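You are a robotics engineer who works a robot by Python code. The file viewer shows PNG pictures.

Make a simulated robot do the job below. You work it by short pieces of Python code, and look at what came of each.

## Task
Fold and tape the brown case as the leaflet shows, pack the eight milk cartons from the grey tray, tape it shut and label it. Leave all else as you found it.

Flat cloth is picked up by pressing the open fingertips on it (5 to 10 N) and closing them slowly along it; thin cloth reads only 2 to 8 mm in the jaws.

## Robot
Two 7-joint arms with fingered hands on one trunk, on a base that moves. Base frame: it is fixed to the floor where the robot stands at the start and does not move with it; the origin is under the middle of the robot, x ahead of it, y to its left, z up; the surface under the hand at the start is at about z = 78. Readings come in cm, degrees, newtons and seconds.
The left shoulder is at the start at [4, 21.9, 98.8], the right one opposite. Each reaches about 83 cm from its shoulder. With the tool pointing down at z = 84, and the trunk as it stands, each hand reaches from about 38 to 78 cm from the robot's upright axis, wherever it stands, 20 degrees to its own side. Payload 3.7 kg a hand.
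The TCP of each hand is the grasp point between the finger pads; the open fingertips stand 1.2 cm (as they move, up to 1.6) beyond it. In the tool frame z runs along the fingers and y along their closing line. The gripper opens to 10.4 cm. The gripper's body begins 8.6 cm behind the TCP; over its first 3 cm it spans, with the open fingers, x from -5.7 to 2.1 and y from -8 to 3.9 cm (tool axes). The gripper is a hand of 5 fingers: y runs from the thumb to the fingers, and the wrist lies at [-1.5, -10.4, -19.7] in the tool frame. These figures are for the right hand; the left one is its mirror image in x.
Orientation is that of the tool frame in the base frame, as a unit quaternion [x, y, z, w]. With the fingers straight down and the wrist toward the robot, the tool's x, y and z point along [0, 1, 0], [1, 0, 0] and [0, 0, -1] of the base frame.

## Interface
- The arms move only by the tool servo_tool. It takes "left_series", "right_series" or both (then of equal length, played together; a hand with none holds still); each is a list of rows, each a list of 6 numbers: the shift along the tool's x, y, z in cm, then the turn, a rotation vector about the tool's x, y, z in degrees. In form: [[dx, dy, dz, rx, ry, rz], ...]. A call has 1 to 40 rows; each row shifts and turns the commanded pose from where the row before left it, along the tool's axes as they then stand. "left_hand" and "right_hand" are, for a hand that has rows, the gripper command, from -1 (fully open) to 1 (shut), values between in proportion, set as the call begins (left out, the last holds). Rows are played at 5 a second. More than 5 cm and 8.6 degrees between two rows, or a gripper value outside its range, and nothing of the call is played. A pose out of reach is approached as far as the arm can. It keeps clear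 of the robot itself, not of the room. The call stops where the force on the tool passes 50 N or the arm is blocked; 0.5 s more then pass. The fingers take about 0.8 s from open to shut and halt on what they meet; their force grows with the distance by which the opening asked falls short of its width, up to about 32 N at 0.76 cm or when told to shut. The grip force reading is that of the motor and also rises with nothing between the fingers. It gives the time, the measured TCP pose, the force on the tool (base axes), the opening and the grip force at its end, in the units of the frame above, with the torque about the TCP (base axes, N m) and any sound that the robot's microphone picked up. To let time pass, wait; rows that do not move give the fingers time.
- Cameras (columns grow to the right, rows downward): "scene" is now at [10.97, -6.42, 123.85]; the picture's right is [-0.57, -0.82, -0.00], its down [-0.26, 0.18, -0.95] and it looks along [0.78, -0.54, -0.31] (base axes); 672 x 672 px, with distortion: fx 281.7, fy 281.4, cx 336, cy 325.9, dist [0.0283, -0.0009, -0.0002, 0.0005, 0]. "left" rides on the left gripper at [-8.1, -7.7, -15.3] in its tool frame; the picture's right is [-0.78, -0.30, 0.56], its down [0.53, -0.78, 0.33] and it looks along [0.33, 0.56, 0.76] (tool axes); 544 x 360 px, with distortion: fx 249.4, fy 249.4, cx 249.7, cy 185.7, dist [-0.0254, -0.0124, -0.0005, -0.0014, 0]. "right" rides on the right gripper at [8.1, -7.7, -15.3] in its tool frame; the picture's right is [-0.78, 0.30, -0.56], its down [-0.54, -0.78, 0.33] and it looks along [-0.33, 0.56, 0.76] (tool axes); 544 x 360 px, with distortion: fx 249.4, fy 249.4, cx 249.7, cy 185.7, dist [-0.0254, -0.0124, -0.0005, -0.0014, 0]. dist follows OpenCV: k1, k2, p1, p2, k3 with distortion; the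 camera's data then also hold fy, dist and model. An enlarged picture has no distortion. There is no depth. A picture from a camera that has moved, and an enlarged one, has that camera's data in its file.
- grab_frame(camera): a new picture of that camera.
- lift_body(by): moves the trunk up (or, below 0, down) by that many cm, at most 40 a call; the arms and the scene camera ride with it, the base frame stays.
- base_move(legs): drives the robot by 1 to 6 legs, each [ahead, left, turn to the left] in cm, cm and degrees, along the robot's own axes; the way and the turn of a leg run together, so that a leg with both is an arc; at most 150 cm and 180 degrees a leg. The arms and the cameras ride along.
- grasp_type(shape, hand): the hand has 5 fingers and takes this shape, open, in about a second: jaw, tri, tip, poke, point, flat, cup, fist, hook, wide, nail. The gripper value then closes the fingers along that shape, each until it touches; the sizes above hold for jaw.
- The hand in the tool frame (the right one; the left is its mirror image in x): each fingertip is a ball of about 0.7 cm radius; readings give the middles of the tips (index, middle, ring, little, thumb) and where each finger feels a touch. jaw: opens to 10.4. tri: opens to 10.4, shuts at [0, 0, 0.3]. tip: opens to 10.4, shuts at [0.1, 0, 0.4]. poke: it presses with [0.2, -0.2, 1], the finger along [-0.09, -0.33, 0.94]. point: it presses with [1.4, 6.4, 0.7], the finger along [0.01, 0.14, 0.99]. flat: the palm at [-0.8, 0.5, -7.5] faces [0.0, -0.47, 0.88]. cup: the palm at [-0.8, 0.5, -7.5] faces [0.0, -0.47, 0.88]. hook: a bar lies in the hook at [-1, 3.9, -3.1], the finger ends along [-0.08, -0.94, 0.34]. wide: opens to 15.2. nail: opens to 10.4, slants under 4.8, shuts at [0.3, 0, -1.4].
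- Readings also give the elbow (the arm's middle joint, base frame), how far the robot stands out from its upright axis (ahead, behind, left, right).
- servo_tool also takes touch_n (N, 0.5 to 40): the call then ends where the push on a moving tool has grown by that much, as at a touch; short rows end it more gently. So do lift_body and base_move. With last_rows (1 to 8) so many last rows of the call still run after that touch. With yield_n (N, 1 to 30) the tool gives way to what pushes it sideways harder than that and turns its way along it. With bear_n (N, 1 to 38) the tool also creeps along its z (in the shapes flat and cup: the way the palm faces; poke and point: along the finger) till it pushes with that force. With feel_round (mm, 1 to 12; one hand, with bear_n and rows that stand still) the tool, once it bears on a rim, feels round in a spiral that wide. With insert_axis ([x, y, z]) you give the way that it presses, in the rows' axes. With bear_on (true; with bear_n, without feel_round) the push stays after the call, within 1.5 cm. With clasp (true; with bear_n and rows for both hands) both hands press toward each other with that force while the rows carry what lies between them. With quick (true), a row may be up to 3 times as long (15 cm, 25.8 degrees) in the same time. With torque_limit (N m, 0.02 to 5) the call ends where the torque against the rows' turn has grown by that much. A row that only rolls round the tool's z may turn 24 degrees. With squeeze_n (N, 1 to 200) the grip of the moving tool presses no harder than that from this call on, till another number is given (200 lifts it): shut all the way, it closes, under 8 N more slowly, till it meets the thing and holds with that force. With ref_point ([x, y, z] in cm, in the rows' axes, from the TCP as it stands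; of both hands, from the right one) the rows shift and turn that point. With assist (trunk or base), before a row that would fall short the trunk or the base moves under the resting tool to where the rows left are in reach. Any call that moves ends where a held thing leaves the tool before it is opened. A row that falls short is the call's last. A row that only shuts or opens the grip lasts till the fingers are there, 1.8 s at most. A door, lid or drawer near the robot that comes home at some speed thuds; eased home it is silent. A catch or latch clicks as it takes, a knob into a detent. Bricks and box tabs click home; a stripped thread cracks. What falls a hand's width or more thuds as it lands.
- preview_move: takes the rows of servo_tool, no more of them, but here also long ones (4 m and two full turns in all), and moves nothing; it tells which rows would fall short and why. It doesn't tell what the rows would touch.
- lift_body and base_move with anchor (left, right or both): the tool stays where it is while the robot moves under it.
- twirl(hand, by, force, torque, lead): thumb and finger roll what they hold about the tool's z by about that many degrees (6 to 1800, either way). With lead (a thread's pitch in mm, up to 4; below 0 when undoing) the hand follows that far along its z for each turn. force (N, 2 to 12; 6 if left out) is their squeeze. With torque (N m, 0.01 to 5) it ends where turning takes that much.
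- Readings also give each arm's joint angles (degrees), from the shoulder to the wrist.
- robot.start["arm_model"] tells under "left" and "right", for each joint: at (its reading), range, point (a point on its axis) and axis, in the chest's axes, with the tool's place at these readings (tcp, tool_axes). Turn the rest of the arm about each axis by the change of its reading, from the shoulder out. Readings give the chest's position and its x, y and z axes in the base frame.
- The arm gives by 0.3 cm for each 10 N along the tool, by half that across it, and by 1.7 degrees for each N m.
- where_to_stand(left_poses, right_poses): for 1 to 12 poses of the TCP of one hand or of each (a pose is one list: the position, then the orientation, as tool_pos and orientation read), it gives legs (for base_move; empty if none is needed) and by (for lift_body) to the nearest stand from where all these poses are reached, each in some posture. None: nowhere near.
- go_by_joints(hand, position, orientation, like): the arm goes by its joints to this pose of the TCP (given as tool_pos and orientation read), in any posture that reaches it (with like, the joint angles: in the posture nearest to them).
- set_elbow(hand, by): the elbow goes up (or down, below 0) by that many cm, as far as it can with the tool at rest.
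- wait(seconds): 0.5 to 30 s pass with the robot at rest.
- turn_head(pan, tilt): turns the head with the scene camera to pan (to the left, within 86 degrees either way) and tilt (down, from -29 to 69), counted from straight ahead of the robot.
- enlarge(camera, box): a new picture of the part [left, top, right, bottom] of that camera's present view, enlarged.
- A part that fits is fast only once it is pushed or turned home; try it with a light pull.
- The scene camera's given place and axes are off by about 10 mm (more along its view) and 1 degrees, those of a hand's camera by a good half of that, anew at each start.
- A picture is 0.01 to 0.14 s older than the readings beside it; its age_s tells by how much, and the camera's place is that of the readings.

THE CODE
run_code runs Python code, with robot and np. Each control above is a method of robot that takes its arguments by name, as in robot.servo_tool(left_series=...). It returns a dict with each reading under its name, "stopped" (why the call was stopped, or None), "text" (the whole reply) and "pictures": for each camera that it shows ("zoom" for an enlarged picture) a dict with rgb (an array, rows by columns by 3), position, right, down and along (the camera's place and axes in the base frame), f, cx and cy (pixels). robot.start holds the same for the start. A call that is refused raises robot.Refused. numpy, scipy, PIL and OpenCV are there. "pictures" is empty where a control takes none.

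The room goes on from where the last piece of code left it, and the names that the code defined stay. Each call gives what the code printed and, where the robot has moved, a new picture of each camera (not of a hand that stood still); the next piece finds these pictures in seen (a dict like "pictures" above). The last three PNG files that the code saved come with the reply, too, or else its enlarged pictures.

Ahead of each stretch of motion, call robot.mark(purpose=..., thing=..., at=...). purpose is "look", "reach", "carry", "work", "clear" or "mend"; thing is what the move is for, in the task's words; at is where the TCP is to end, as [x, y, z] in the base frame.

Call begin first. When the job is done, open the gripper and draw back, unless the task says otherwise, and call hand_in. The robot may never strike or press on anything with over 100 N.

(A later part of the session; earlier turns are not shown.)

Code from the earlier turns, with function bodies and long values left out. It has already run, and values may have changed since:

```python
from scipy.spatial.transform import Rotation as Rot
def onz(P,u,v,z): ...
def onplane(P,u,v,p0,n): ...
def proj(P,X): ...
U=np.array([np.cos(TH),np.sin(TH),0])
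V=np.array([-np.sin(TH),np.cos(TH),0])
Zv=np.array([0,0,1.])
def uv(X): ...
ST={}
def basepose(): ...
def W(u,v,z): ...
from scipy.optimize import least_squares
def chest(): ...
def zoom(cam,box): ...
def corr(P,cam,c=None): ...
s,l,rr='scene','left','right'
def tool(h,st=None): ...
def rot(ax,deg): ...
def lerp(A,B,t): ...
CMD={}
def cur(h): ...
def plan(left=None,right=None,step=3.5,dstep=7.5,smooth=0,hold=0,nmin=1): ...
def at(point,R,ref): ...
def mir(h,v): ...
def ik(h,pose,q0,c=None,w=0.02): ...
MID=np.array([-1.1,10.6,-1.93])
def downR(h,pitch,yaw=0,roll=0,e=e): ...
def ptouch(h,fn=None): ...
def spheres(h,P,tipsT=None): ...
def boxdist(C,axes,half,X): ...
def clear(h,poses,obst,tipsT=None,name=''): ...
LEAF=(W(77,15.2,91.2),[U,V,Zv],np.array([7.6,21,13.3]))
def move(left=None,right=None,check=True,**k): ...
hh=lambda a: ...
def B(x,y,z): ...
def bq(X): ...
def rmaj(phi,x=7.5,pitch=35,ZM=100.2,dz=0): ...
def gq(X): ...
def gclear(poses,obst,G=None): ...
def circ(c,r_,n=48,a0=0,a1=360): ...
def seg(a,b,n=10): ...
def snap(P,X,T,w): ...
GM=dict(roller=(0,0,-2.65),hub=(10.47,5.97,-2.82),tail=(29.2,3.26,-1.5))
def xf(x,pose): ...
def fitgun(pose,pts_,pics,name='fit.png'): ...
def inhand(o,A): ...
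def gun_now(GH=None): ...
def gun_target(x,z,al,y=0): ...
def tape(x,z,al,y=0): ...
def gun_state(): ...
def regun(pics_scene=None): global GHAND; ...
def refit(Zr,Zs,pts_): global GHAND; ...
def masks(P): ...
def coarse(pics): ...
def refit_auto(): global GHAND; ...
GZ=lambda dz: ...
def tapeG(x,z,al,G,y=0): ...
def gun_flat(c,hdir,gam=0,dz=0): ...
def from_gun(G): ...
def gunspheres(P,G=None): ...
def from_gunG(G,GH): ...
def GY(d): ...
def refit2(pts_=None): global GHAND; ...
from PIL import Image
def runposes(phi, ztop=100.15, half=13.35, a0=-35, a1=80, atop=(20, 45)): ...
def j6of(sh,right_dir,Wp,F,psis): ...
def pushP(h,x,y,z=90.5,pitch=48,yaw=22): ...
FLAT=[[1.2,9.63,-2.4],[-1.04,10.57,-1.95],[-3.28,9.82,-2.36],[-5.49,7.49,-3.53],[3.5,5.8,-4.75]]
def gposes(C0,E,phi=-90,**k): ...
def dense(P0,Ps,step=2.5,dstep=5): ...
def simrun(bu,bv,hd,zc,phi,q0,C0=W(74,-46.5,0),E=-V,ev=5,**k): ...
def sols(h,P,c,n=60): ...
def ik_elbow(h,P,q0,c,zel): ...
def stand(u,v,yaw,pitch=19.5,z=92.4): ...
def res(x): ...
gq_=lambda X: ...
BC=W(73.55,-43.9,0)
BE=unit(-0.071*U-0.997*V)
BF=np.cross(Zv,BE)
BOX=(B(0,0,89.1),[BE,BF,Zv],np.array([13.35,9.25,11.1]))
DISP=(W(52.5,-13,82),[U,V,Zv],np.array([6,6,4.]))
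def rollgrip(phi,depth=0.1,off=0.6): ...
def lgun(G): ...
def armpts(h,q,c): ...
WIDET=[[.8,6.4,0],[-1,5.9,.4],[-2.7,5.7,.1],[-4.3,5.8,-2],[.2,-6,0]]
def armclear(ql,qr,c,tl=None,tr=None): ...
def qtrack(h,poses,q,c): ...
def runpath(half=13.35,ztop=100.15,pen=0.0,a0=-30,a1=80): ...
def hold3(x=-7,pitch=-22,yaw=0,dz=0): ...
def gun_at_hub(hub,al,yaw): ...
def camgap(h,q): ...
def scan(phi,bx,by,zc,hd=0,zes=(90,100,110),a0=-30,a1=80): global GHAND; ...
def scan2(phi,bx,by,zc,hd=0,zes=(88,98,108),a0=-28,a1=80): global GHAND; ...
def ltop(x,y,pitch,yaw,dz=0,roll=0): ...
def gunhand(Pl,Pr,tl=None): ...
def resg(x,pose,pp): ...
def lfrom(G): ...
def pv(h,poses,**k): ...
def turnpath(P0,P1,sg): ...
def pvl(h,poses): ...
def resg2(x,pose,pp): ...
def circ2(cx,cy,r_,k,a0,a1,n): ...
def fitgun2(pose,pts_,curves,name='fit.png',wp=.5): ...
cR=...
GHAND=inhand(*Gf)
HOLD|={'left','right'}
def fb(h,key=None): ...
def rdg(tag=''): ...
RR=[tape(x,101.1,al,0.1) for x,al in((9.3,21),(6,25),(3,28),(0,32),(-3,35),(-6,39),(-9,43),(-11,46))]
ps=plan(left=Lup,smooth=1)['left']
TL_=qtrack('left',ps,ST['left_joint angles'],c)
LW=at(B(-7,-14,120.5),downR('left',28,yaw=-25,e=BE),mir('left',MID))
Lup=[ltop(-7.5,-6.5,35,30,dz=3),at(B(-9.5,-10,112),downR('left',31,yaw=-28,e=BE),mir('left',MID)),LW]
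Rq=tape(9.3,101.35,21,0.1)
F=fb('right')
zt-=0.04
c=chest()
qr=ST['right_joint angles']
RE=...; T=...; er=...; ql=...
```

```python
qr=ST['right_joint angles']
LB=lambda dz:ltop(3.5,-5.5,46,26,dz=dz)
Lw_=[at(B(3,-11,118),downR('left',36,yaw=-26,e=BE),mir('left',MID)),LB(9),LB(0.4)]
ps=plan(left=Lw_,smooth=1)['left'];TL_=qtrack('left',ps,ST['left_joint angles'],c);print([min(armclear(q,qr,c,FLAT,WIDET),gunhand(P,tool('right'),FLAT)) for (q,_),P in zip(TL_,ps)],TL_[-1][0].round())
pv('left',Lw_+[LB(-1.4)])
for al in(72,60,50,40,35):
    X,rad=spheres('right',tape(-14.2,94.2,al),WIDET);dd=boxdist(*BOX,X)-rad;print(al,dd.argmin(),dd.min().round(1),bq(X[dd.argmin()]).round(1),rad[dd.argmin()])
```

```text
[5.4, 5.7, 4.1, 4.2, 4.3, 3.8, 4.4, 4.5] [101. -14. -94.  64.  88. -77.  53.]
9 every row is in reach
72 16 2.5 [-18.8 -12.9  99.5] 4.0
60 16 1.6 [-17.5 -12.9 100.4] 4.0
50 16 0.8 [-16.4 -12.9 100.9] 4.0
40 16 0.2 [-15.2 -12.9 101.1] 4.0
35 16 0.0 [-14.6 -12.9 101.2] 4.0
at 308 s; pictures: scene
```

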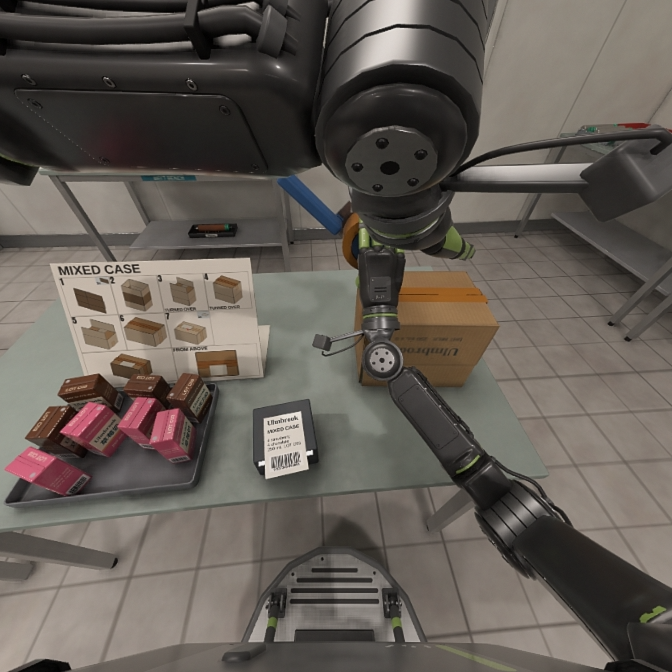

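```python
zt-=0.12
robot.mark(purpose='reach',thing='case: hold it down behind the tape gun',at=[float(x) for x in LB(-0.9)[0]])
Rq=tape(-10.0,zt,43,0.1);HOLD.add('left')
r=move(left=Lw_,right=[Rq]*3,smooth=1,quiet=True)
r=move(left=[LB(-1.0)],step=0.5,hold=2,quiet=True);rdg('hold');ptouch('left',bq)
```

```text
hold L [-1.42 -2.5   7.74] R [-0.21  0.82  4.03] roller (array([-10.01,  -0.03, 101.39]), 'alpha 43.7') q [ 28.   9. -38.  98.  81.  37. -79.] | None None
left tips [[4.85, -7.25, 101.28], [3.3, -5.43, 100.71], [0.92, -5.21, 101.29], [-1.84, -5.79, 103.09], [6.07, -11.35, 104.57]]
   touch [None, [3.29, -5.34, 100.25], None, None, None]
at 311 s; pictures: scene, right, left
```

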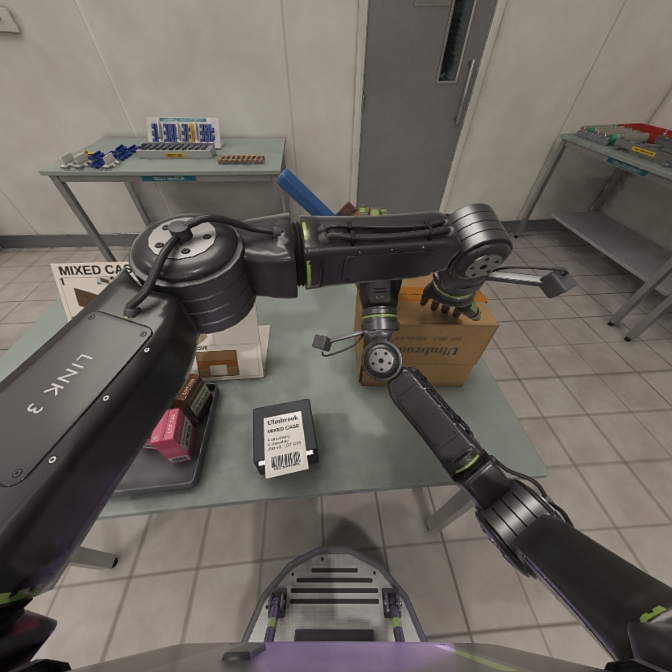

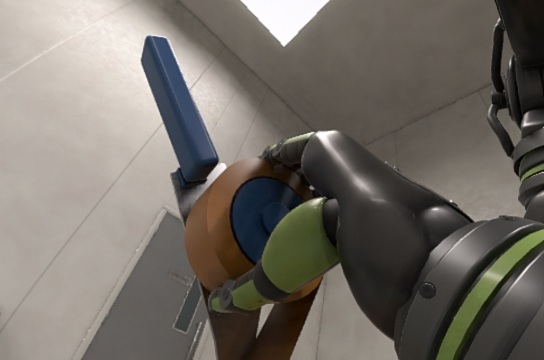

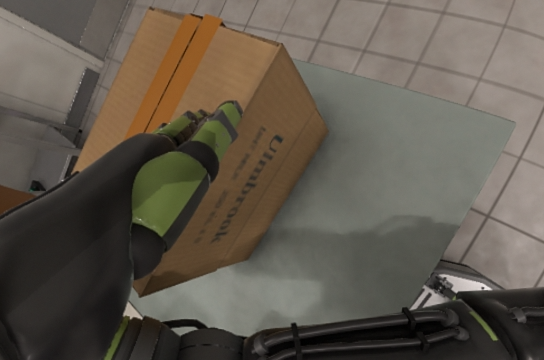

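```python
robot.mark(purpose='work',thing='tape gun: round the edge and down the end wall',at=[float(x) for x in tape(-14.1,94.2,72,0.1)[0]])
Lq=LB(-1.45)
r=move(left=[Lq]*3,right=[tape(-11,101.12,45,0.1),tape(-13.1,101.12,51,0.1),tape(-13.78,100.88,58,0.1)],step=0.8,dstep=3,hold=2,quiet=True);rdg('45')
F=fb('right')
if np.linalg.norm(F)<9:
    r=move(right=[tape(-14.1,100.25,66,0.1),tape(-14.2,99.2,72,0.1)],step=0.6,dstep=3,hold=2,quiet=True);rdg('wall')
print(ST['right_touch'])
```

```text
45 L [-1.75 -0.66 11.98] R [0.37 0.04 3.05] roller (array([-14.02,   0.08, 100.93]), 'alpha 58.8') q [ 30.   5. -42.  93.  79.  31. -91.] | rip None
wall L [-0.52 -0.05 12.87] R [-1.53  0.11  9.13] roller (array([-14.19,   0.02,  99.58]), 'alpha 74.5') q [  30.    6.  -45.   90.   78.   25. -100.] | None None
[[0.69, 5.17, -1.66], [-1.15, 5.46, 0.41], [-2.83, 5.33, -2.1], [-4.15, 4.58, -2.31], [-0.44, -5.05, -2.07]]
at 316 s; pictures: scene, right
```

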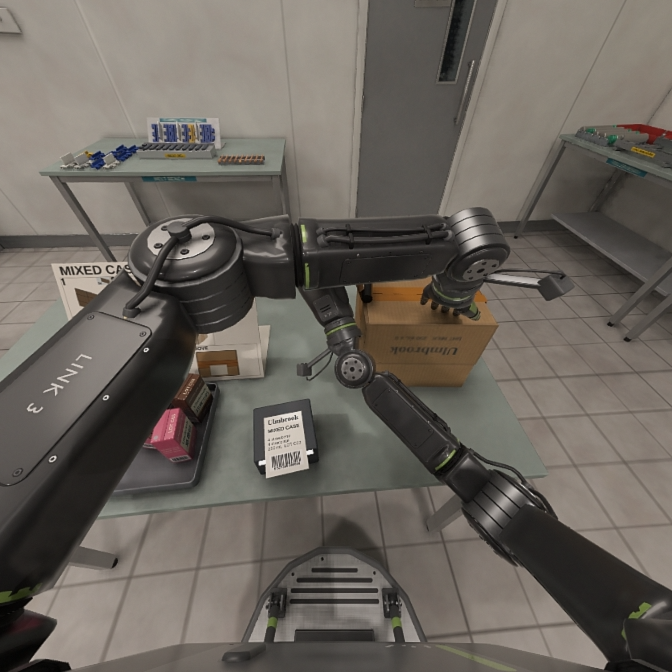

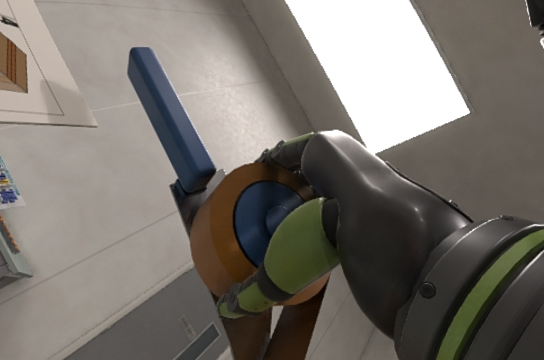

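```python
ZgS=corr(zoom('scene',[325,270,405,350]),s);ZgR=corr(zoom('right',[100,0,400,358]),rr)
o,A=gun_now();print(proj(ZgS,o+A@np.array(GM['roller'])),[(k,proj(ZgR,o+A@np.array(GM[k]))[0].round()) for k in GM])
print(proj(ZgS,np.array([B(-13.2,0,99.8),B(-13,-9,100.15),B(-12.5,-2.4,100.3)])))
```

```text
[[281.57 298.76]] [('roller', array([288., 443.])), ('hub', array([298., 218.])), ('tail', array([190.,  29.]))]
[[313.88 226.28]
 [346.47 458.26]
 [348.25 271.51]]
at 316 s; pictures: 515_zoom.png, 516_zoom.png
```

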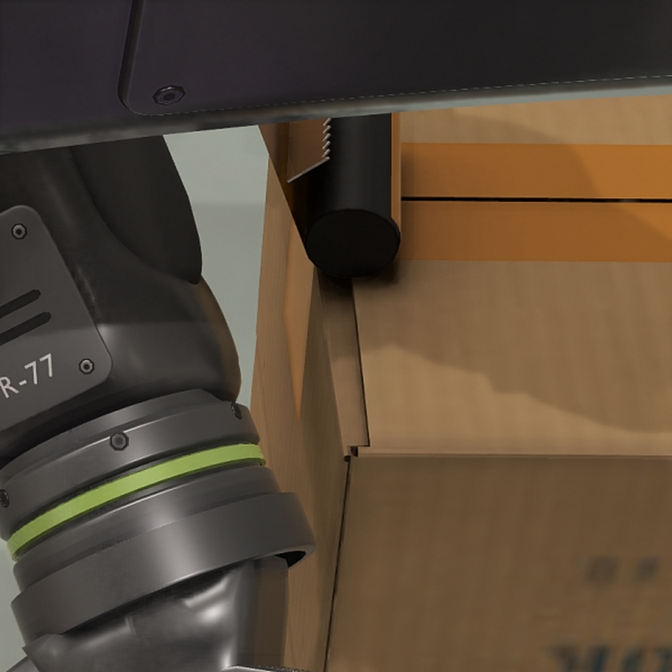

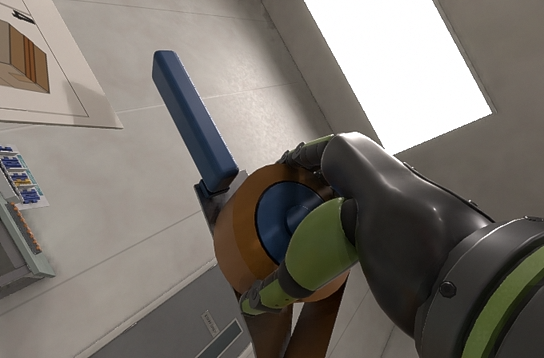

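```python
r=move(right=[tape(-14.3,100.2,70,0.1)],step=0.4,dstep=3,hold=2,quiet=True);rdg('eased')
print(ST['right_touch'])
ZgS=corr(zoom('scene',[325,270,405,350]),s);ZgR=corr(zoom('right',[100,0,400,358]),rr)
o,A=gun_now();print(proj(ZgS,o+A@np.array(GM['roller'])),[(k,proj(ZgR,o+A@np.array(GM[k]))[0].round()) for k in GM])
```

```text
eased L [-1.29 -1.13 13.36] R [ 0.22 -0.13  3.73] roller (array([-14.33,   0.07, 100.36]), 'alpha 71.6') q [  30.    5.  -43.   92.   80.   24. -101.] | None None
[[0.56, 4.96, -1.55], [-1.18, 5.23, 0.44], [-2.77, 5.04, 0.14], [-4.18, 4.45, -2.24], [0.01, -5.06, -2.05]]
[[277.72 274.54]] [('roller', array([290., 440.])), ('hub', array([300., 216.])), ('tail', array([193.,  29.]))]
at 318 s; pictures: scene, right, 519_zoom.png, 520_zoom.png
```

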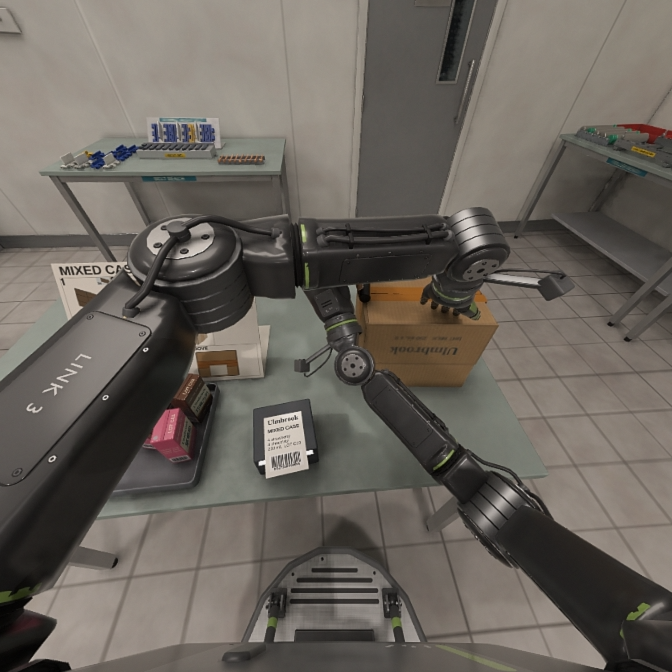

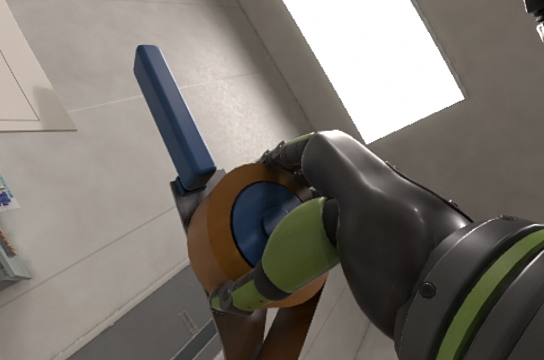

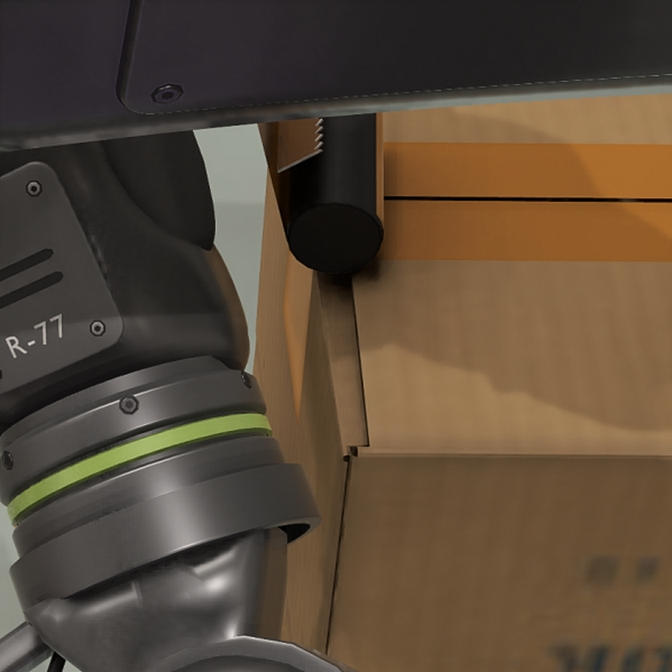

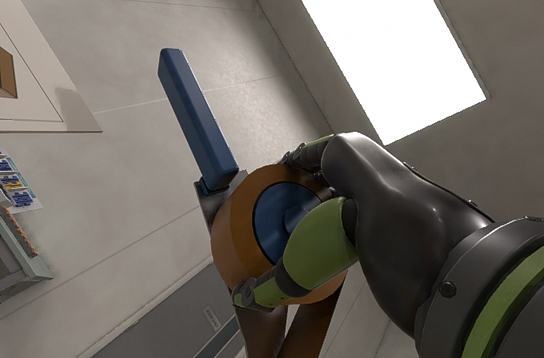

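```python
def refit3(pp,curves):
    global GHAND
    o,A=gun_now()
    def rs(x): 
        o2,A2=xf(x,(o,A));hub=o2+A2@[10.47,5.97,0]-(o+A@[10.47,5.97,0])
        return np.r_[resg(x,(o,A),pp)*.5,hub*4,x[3:]*np.array([.3,.3,.02])]
    so=least_squares(rs,np.zeros(6));G1=xf(so.x,(o,A))
    G=fitgun2(G1,pp,curves,wp=.5);GH=inhand(*G)
    print('turn',np.degrees(Rot.from_matrix(GHAND[1].T@GH[1]).as_rotvec()).round(1),'hub in tool',(GH[0]+GH[1]@[10.47,5.97,0]).round(2),'roller',GH[0].round(2));GHAND=GH;print(gun_state())
refit3([(ZgS,'roller',335,238),(ZgR,'tail',171,50)],[(ZgS,[circ2(0,0,1.2,-2.65,0,340,20)]),(ZgR,cR)])
Pc=cur('right');oc=Pc[0]+Pc[1]@GHAND[0];Ac=Pc[1]@GHAND[1];print('cmd',bq(oc),np.degrees(np.arctan2(-Ac[:,0]@BE,Ac[2,0])),[Ac[:,2]@BE,Ac[2,2]])
for nm,(u,v,z) in dict(wall_top_near=(345,453,99.8),wall_top=(320,275,99.8),flap_end=(353,280,100.3)).items(): print(nm,bq(onz(ZgS,u,v,z)).round(2))
```

```text
turn [-2.3 -3.3 -6.2] hub in tool [-1.39 -0.21  0.7 ] roller [ -5.22 -11.6   -0.17]
('roller', array([-12.76,   0.3 , 101.45]), 'alpha 77.7', 'axis', array([0.06, 1.  , 0.03]))
cmd [-12.7    0.34 101.24] 76.13000963704349 [np.float64(0.06599596258406012), np.float64(0.022100253724689264)]
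wall_top_near [-12.97  -8.44  99.8 ]
wall_top [-13.16  -1.95  99.8 ]
flap_end [-12.41  -2.71 100.3 ]
at 318 s; pictures: fit.png
```

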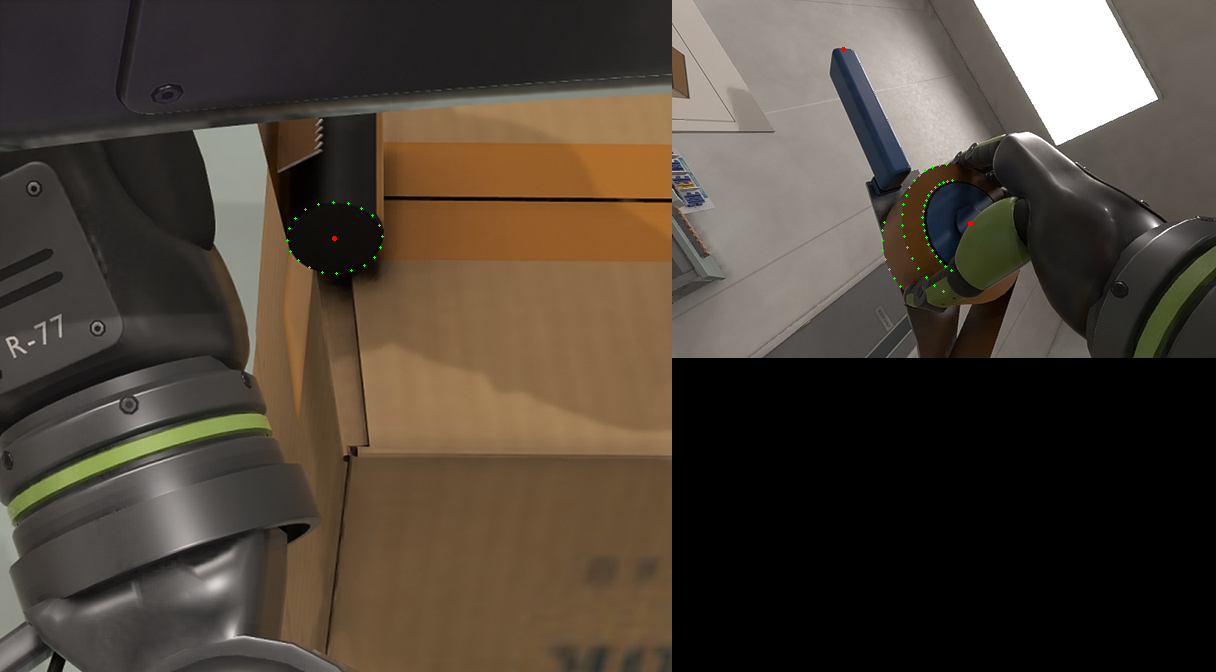

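```python
r=move(right=[tape(-13.3,101.3,76,0.2),tape(-14.1,101.05,76,0.2),tape(-14.6,100.45,77,0.2),tape(-14.6,99.4,78,0.2)],step=0.5,dstep=3,hold=2,quiet=True);rdg('wall')
print(ST['right_touch'])
ZgS=corr(zoom('scene',[325,270,405,350]),s)
o,A=gun_now();print(proj(ZgS,o+A@np.array(GM['roller'])))
```

```text
wall L [-1.39 -1.32 13.16] R [ 0.15 -0.11 -0.11] roller (array([-14.65,   0.  ,  99.28]), 'alpha 78.1') q [ 30.   6. -47.  90.  78.  25. -96.] | None None
[[0.51, 5.05, -1.64], [-1.06, 5.25, 0.37], [-2.58, 5.05, 0.07], [-4.04, 4.35, -2.14], [0.34, -5.17, -1.96]]
[[262.5 307.1]]
at 321 s; pictures: scene, right, 524_zoom.png
```

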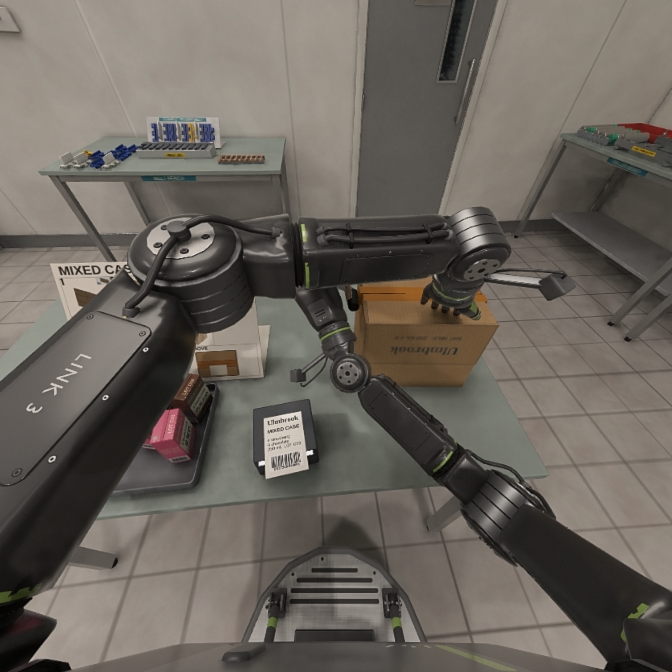

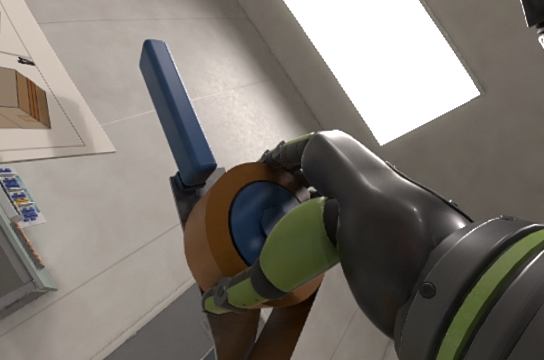

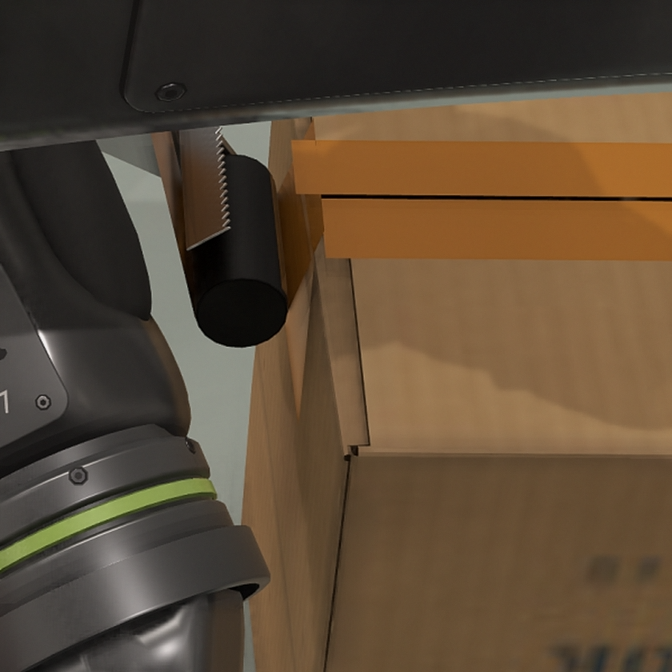

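```python
r=move(right=[tape(-13.5,99.2,79,0.2)],step=0.4,hold=2,quiet=True);rdg('press')
F=fb('right');xw=-13.5+(4.6+F[0])/9.0;print(xw)
if -8<F[0]<-0.8:
    r=move(right=[tape(xw,99.0,80,0.2),tape(xw,94.3,82,0.2)],step=0.6,hold=2,quiet=True);rdg('down')
print(ST['right_touch'])
ZgS=corr(zoom('scene',[320,270,410,360]),s)
o,A=gun_now();print(proj(ZgS,o+A@np.array(GM['roller'])))
```

```text
press L [-0.72 -0.64 12.67] R [-3.22 -0.01  0.17] roller (array([-13.89,   0.2 ,  98.99]), 'alpha 78.9') q [ 30.   8. -47.  91.  78.  25. -94.] | None None
-13.346666666666668
down L [ 0.29  0.03 12.57] R [-3.86 -0.28 -0.18] roller (array([-13.77,   0.05,  94.1 ]), 'alpha 81.5') q [ 31.  10. -53.  84.  69.  31. -84.] | rip None
[[0.76, 5.12, -1.64], [-1.03, 5.19, 0.48], [-2.54, 5.03, 0.08], [-4.2, 4.3, -2.15], [0.41, -5.16, -2.02]]
[[291.88 397.75]]
at 325 s; pictures: scene, right, 530_zoom.png
```

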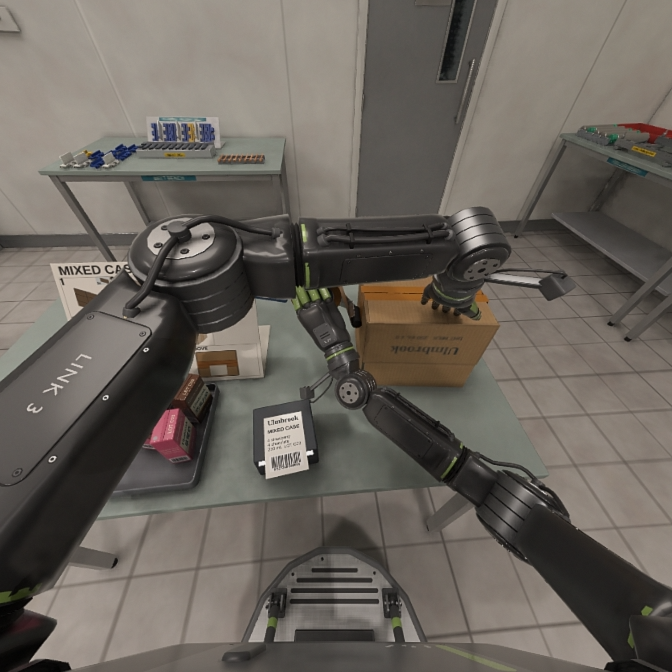

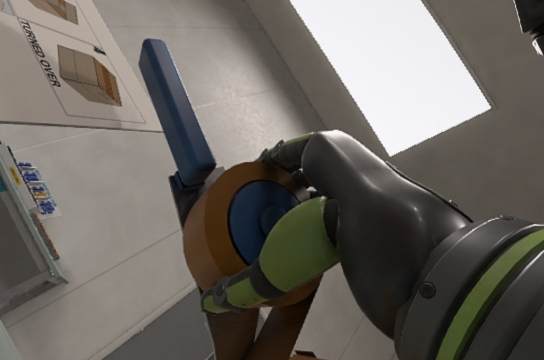

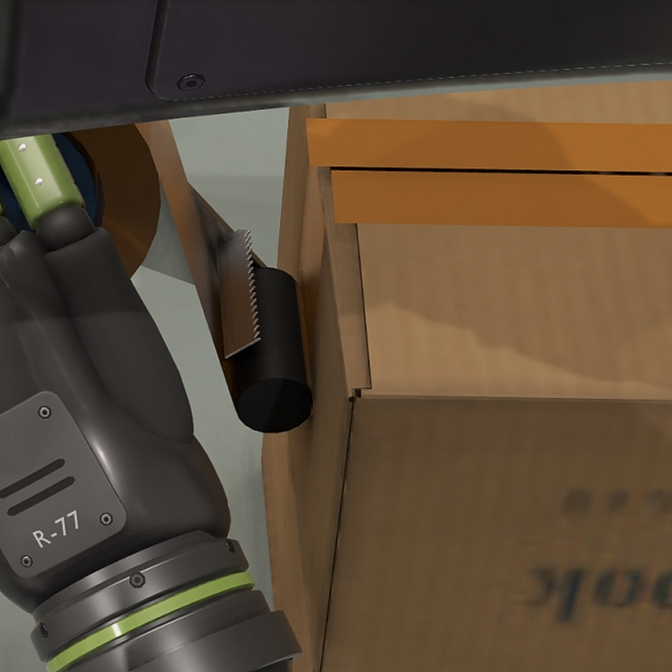

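```python
o,A=gun_now();hub=o+A@[10.47,5.97,0]
tr_=onplane(ZgS,273,404,B(0,0.05-2.65,0),BF);print(bq(tr_))
Q=rot(A[:,2],3.3);o2=hub+Q@(o-hub);print(bq(o2))
if abs(bq(o2)[0]-bq(tr_)[0])>abs(bq(o)[0]-bq(tr_)[0]): Q=Q.T;o2=hub+Q@(o-hub);print(bq(o2))
GHAND=inhand(o2,Q@A)
Pc=cur('right');oc=bq(Pc[0]+Pc[1]@GHAND[0]);print('cmd',oc,gun_state())
robot.mark(purpose='work',thing='tape gun: cut the tape with the blade',at=[float(x) for x in tape(-14.2,oc[2],38,0.2)[0]])
r=move(right=[tape(-14.15,oc[2],65,0.2),tape(-14.15,oc[2],48,0.2)],step=2,dstep=5,hold=1,quiet=True);rdg('tilt')
ZgS=corr(zoom('scene',[320,270,410,360]),s)
```

```text
[-14.31  -2.6   93.83]
[-14.21   0.04  93.57]
cmd [-13.79   0.2   93.76] ('roller', array([-14.21,   0.04,  93.57]), 'alpha 78.2', 'axis', array([-0.01,  1.  , -0.  ]))
tilt L [ 0.63 -0.11 13.1 ] R [-2.26  0.59  0.1 ] roller (array([-14.45,   0.18,  93.66]), 'alpha 47.4') q [ 30.   8. -50.  84.  71.  48. -63.] | None None
at 327 s; pictures: scene, right, 534_zoom.png
```

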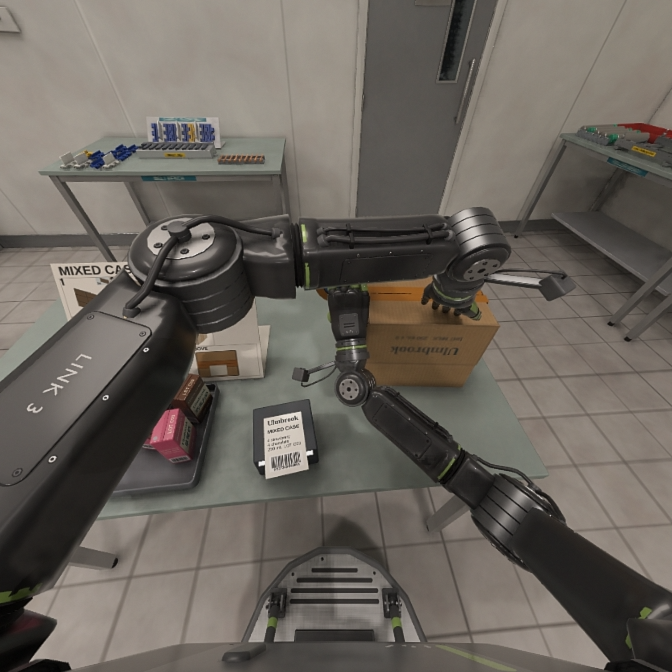

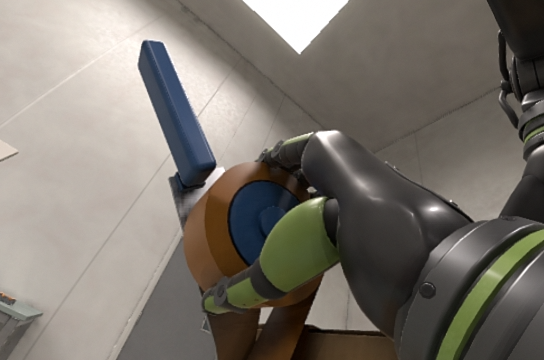

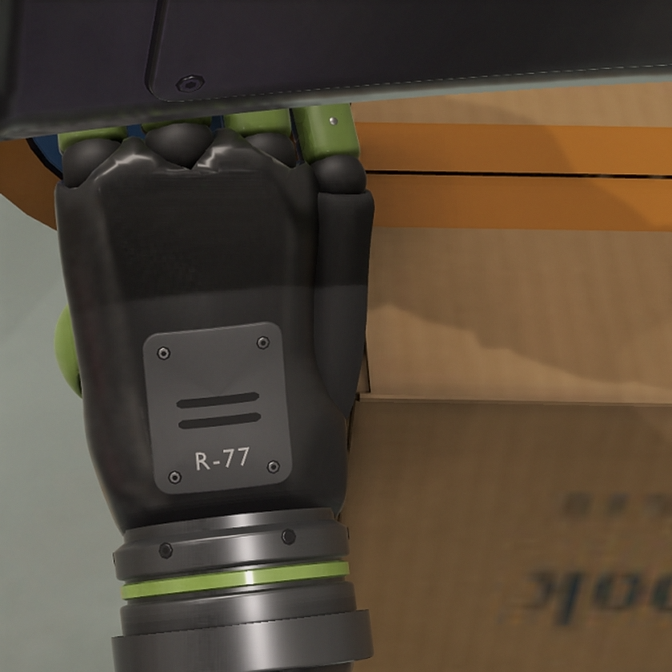

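```python
r=move(right=[tape(-14.2,oc[2],34,0.2)],step=1,dstep=3,hold=1,quiet=True,touch_n=5);rdg('tilt')
print(ST['right_touch'])
```

```text
tilt L [2.33 1.16 3.9 ] R [-0.83 -0.57  0.7 ] roller (array([-14.62,   0.12,  93.49]), 'alpha 37.4') q [ 29.   8. -50.  84.  72.  53. -57.] | snap stopped in row 5 (right hand): the force on the tool changed by as much as was asked; the commanded pose now lies on the row's line, as far along as the tool got
[[0.79, 5.13, -1.66], [-1.0, 5.19, 0.56], [-2.54, 5.13, 0.13], [-4.16, 4.42, -2.15], [0.36, -5.05, -2.01]]
at 329 s; pictures: scene, right
```

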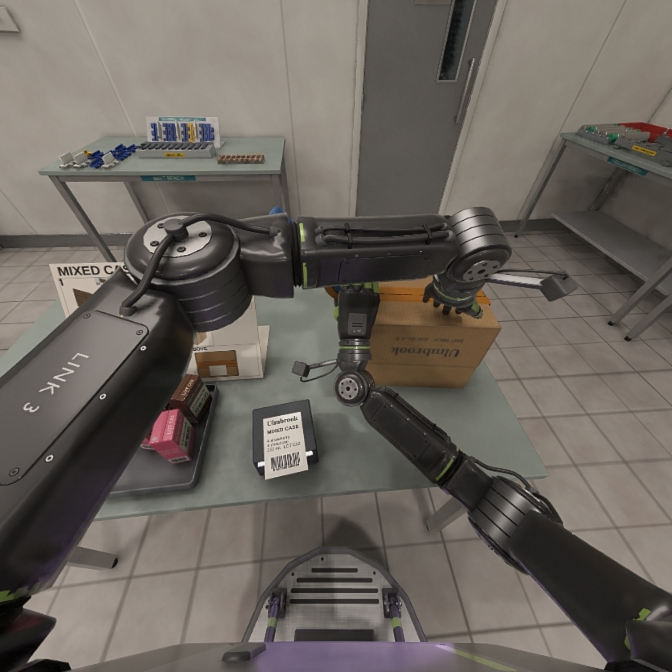

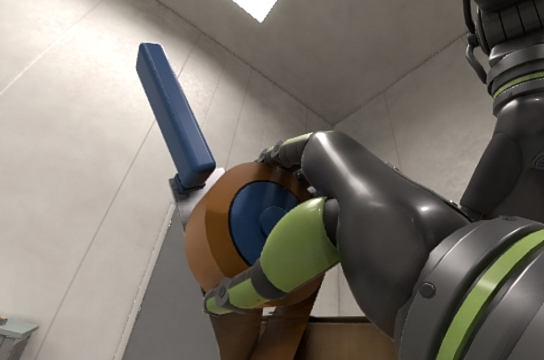

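```python
HOLD.clear();CMD.clear()
BC=BC+BE*0.3;BOX=(B(0,0,89.1),[BE,BF,Zv],np.array([13.35,9.25,11.1]))
print(ST['chest position'],basepose())
th=np.radians(95);hP=U*np.cos(th)+V*np.sin(th);bP=np.cross(-Zv,hP);hubP=W(52.5,-47,80.9)
GPARK=gun_flat(hubP-10.47*hP-5.97*bP,hP);PK=from_gun(GPARK);print(uv(PK[0]),uv(PK[1][:,1]),uv(PK[1][:,2]))
g0=gun_now();up=lambda P,d:(P[0]+Zv*d,P[1])
Ra=tape(-17,97,45,0.2);Rb=tape(-14,106,62,-8)
Rc=lerp(Rb,up(PK,14),.55);Rc=(Rc[0]+Zv*3-U*2,Rc[1])
Rw_=[Ra,Rb,Rc,up(PK,12),up(PK,1.2)]
Lw_=[LB(6),at(B(0,-12,120),downR('left',35,yaw=-22,e=BE),mir('left',MID)),at(B(-22,-12,126),downR('left',35,yaw=0,e=BE),mir('left',MID)),at(B(-42,-8,120),downR('left',40,yaw=10,e=BE),mir('left',MID))]
c=chest();psL=plan(left=Lw_,smooth=1)['left'];TL_=qtrack('left',psL,ST['left_joint angles'],c)
print([min(armclear(q,ST['right_joint angles'],c,FLAT,WIDET),gunhand(P,tool('right'),FLAT)) for (q,_),P in zip(TL_,psL)],TL_[-1][0].round());pv('left',Lw_)
psR=plan(right=Rw_,smooth=1)['right'];T=qtrack('right',psR,ST['right_joint angles'],c)
for i in range(0,len(T),3): print(T[i][0].round(),round(T[i][1],1),camgap('right',T[i][0]))
gclear(psR[::2],[BOX,DISP,LEAF]);clear('right',psR[::2],[BOX,DISP],WIDET);print([gunhand(Lw_[-1],P,FLAT) for P in psR[::2]]);pv('right',Rw_)
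```

```text
[4.57, -25.26, 119.15] [ 14.5  -21.21  -3.6 ]
[ 51.62 -46.03  81.76] [0.65 0.76 0.04] [-0.06  0.1  -0.99]
[7.7, 8.2, 8.6, 9.2, 10.0, 10.5, 11.6, 12.3, 12.3, 12.2, 10.8, 9.7, 9.2, 9.3, 9.7, 11.2] [ 124.   49.  -88.  108.   96. -100.   69.]
17 every row is in reach
[ 30.   6. -49.  87.  74.  48. -66.] 0.0 (10.8, -9.6)
[  29.   21.  -51.  120.  120.   41. -117.] 0.0 (10.8, -9.0)
[  50.   49.  -66.  139.  159.   55. -120.] 0.0 (10.8, -9.4)
[ 128.   58. -145.  143.  164.   41.  -77.] 0.1 (10.8, -9.3)
[ 120.   68. -147.  129.  164.    9.  -83.] 4.8 (10.8, -5.2)
[ 107.   72. -132.  119.  100.  -27.  -18.] 0.0 (10.8, -1.6)
gun [[ 1.4 -0.5  0.5  4.1  5.4  3.8  3.8  5.3  6.1]
 [18.5 19.4 21.6 21.4 20.3 16.5 11.9  9.   9. ]
 [12.2 12.5 12.1 11.9 14.  18.3 23.3 27.8 30.2]]
 right [[ 2.7  7.5  6.   7.4  9.4  6.9  4.3  4.3  4.7]
 [ 7.7 14.2 18.6 22.5 23.7 24.2 21.8 20.7 20.9]]
[8.2, 3.4, 5.2, 10.2, 16.3, 23.1, 30.6, 38.3, 45.0]
21 right hand would fall short: row 10, 11, 12, 17 (row 10: the arm would meet the other arm; short by 1.6 cm and 5.0 degrees; another posture of the arm reaches the last pose; with assist the robot looks for a place from which the rows are in reach)
at 329 s; pictures: scene
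```

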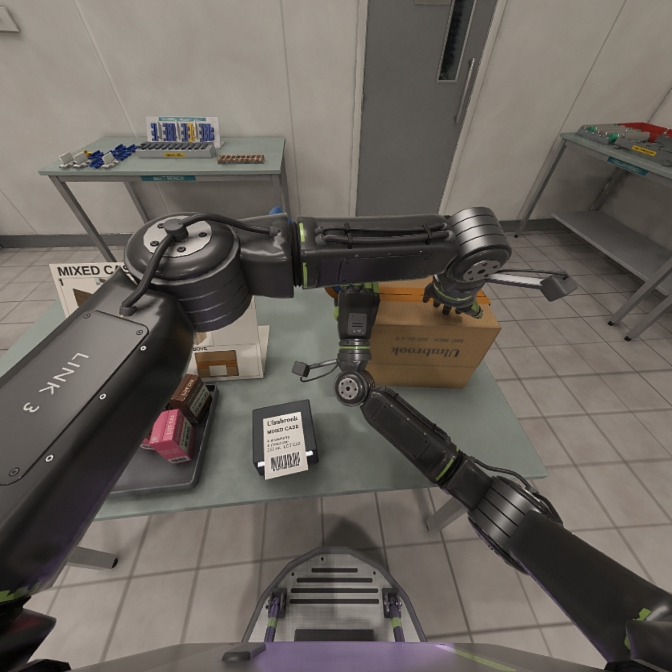

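```python
Rw0=[tape(-16,94.5,42,0.2),tape(-17.5,96,46,0.2),tape(-18,97,48,0.2),tape(-18,98,50,0.2)]
psx=plan(left=Lw_,right=Rw0,smooth=1);print([gunhand(a,b,FLAT) for a,b in zip(psx['left'],psx['right'])])
robot.mark(purpose='clear',thing='case: both hands off after taping the bottom',at=[float(x) for x in Rw0[-1][0]])
r=move(left=Lw_,right=Rw0,smooth=1,step=4)
ZgS=corr(zoom('scene',[255,170,415,330]),s);ZgR=corr(zoom('right',[100,0,400,358]),rr);ZgL=corr(robot.grab_frame(camera='left')['pictures']['left'],l)
o,A=gun_now()
for P in(ZgS,ZgR,ZgL): print([(k,proj(P,o+A@np.array(GM[k]))[0].round()) for k in GM])
```

```text
[10.6, 11.7, 13.0, 13.5, 13.9, 14.1, 13.8, 13.6, 13.2, 12.3, 12.3, 11.9, 10.0, 7.9, 6.8, 6.6]
stopped: None t 332.8
left uv [ 57.74  -4.11 120.71] F [ 0.53 -0.2   1.  ] T [ 0.01  0.02 -0.01] gap 9.6 grip 0.1 q [122.7, 47.5, -85.7, 107.5, 96.8, -102.8, 69.1]
right uv [ 74.59 -20.48 109.28] F [-0.8  1.5  0.2] T [-0.03  0.05  0.02] gap 9.78 grip 32.1 q [31.4, 2.2, -48.9, 85.8, 73.9, 43.9, -73.8]
  | right_touch: [[0.83, 5.02, -1.47], [-1.1, 5.31, 0.65], [-2.61, 5.16, 0.11], [-4.11, 4.34, -2.13], [0.23, -5.07, -1.94]]
  | left joints allow a turn about the tool's z of: [140.0, -100.0]
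  | right joints allow a turn about the tool's z of: [30.0, -40.0]
   left 14 rows; off target [-0.19 -0.16  0.41] 1.53
   right 14 rows; off target [ 0.04  0.24 -0.09] 0.84
[('roller', array([360., 591.])), ('hub', array([276., 408.])), ('tail', array([-128.,  170.]))]
[('roller', array([301., 443.])), ('hub', array([298., 223.])), ('tail', array([181.,  48.]))]
[('roller', array([417.,  69.])), ('hub', array([387.,  33.])), ('tail', array([208.,  55.]))]
at 333 s; pictures: scene, right, left, 544_zoom.png, 545_zoom.png
```

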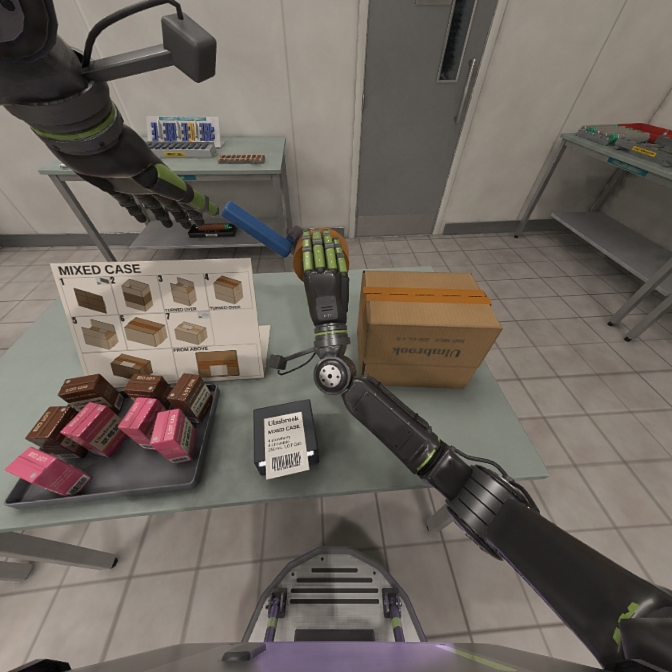

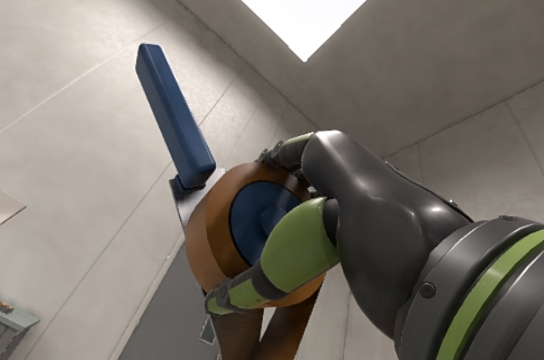

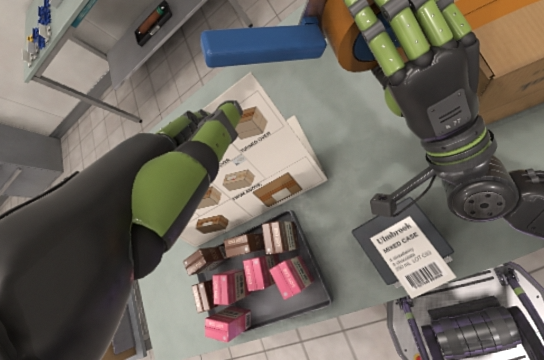

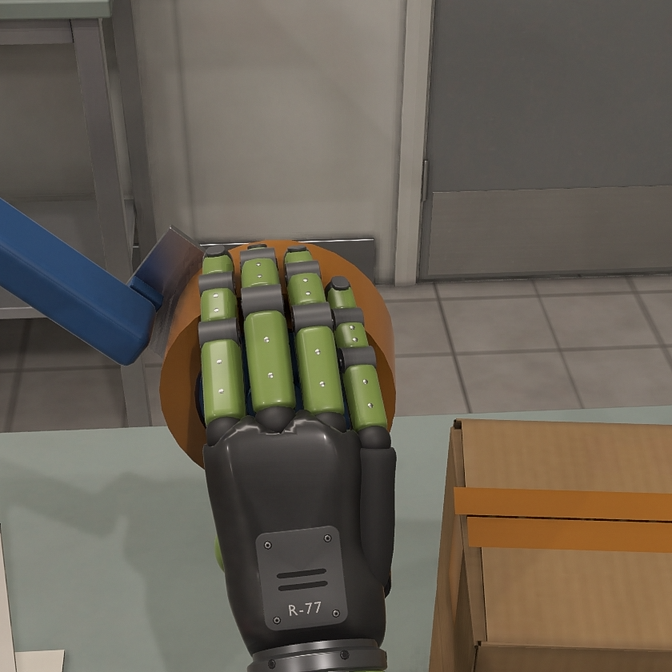

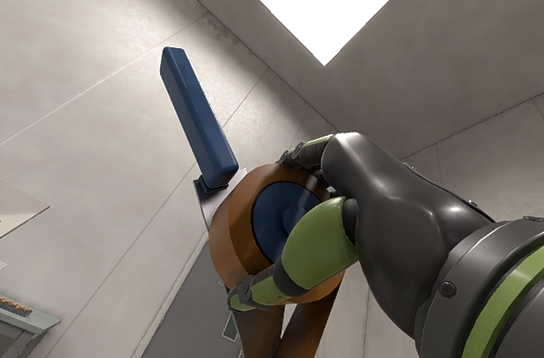

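```python
ZtL=corr(zoom('left',[165,195,365,360]),l);ZtS=corr(zoom('scene',[0,340,225,520]),s);Zleaf=corr(zoom('scene',[45,225,275,400]),s)
Sn=corr(seen['scene'],s)
refit3([(ZgR,'tail',174,48),(ZgL,'tail',204,56),(Sn,'tail',225,208)],[(ZgR,cR)])
print(np.degrees(Rot.from_matrix(rollgrip(45)[1].T@GHAND[1]).as_rotvec()).round(1))
PK=from_gun(GPARK);c=chest();last=None
for q,el in sols('right',up(PK,3),c,50):
    if (last is None or np.abs(q-last).max()>8): print(q.round(),el.round());last=q
Image.fromarray(ZtL['rgb']).save('a.png');Image.fromarray(ZtS['rgb']).save('b.png');Image.fromarray(Zleaf['rgb']).save('c.png')
```

```text
turn [-0.4 -1.6  0.6] hub in tool [-1.3  -0.5   0.07] roller [ -4.32 -12.11  -0.98]
('roller', array([-18.51,  -0.71,  97.49]), 'alpha 48.7', 'axis', array([ 0.03,  1.  , -0.02]))
[-3.2 -7.6  0.4]
[   6.   17.   12.  112.   56. -100.  -42.] [ 22. -53.  90.]
[   6.   17.   12.  112. -124.  100.  138.] [ 22. -53.  90.]
[ 10.  55. -20. 112.  79. -63. -27.] [ 21. -68. 101.]
[ 24.  67. -43. 112.  87. -48. -25.] [ 22. -72. 107.]
[ 26.  67. -46. 112. -93.  47. 155.] [ 23. -72. 108.]
[ 28.  68. -49. 112.  88. -45. -25.] [ 23. -72. 108.]
[ 35.  70. -57. 112.  90. -42. -25.] [ 23. -72. 110.]
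[ 45.  72. -70. 112.  93. -38. -25.] [ 24. -73. 112.]
[ 54.  72. -80. 112.  95. -35. -25.] [ 25. -73. 113.]
[  75.   72. -104.  112.  100.  -28.  -27.] [ 26. -73. 116.]
[  97.   68. -132.  112.  -69.   20.  147.] [ 29. -72. 120.]
[  97.   68. -132.  112.  111.  -19.  -33.] [ 29. -72. 120.]
[  97.   68. -132.  112.  -69.   19.  147.] [ 29. -72. 120.]
[102. -16. 139. 112. 112.  83.  28.] [ 48. -37. 124.]
[ 102.  -16.  139.  112.  -68.  -83. -152.] [ 48. -37. 124.]
[102. -16. 139. 112. 112.  83.  28.] [ 48. -37. 124.]
[-61. 134.  10. 112.  52.  13.  40.] [ 36. -67. 128.]
[ -61.  135.   10.  112. -126.  -14. -142.] [ 36. -66. 129.]
[-61. 135.  10. 112.  55.  14.  38.] [ 36. -66. 129.]
at 333 s; pictures: a.png, b.png, c.png
```

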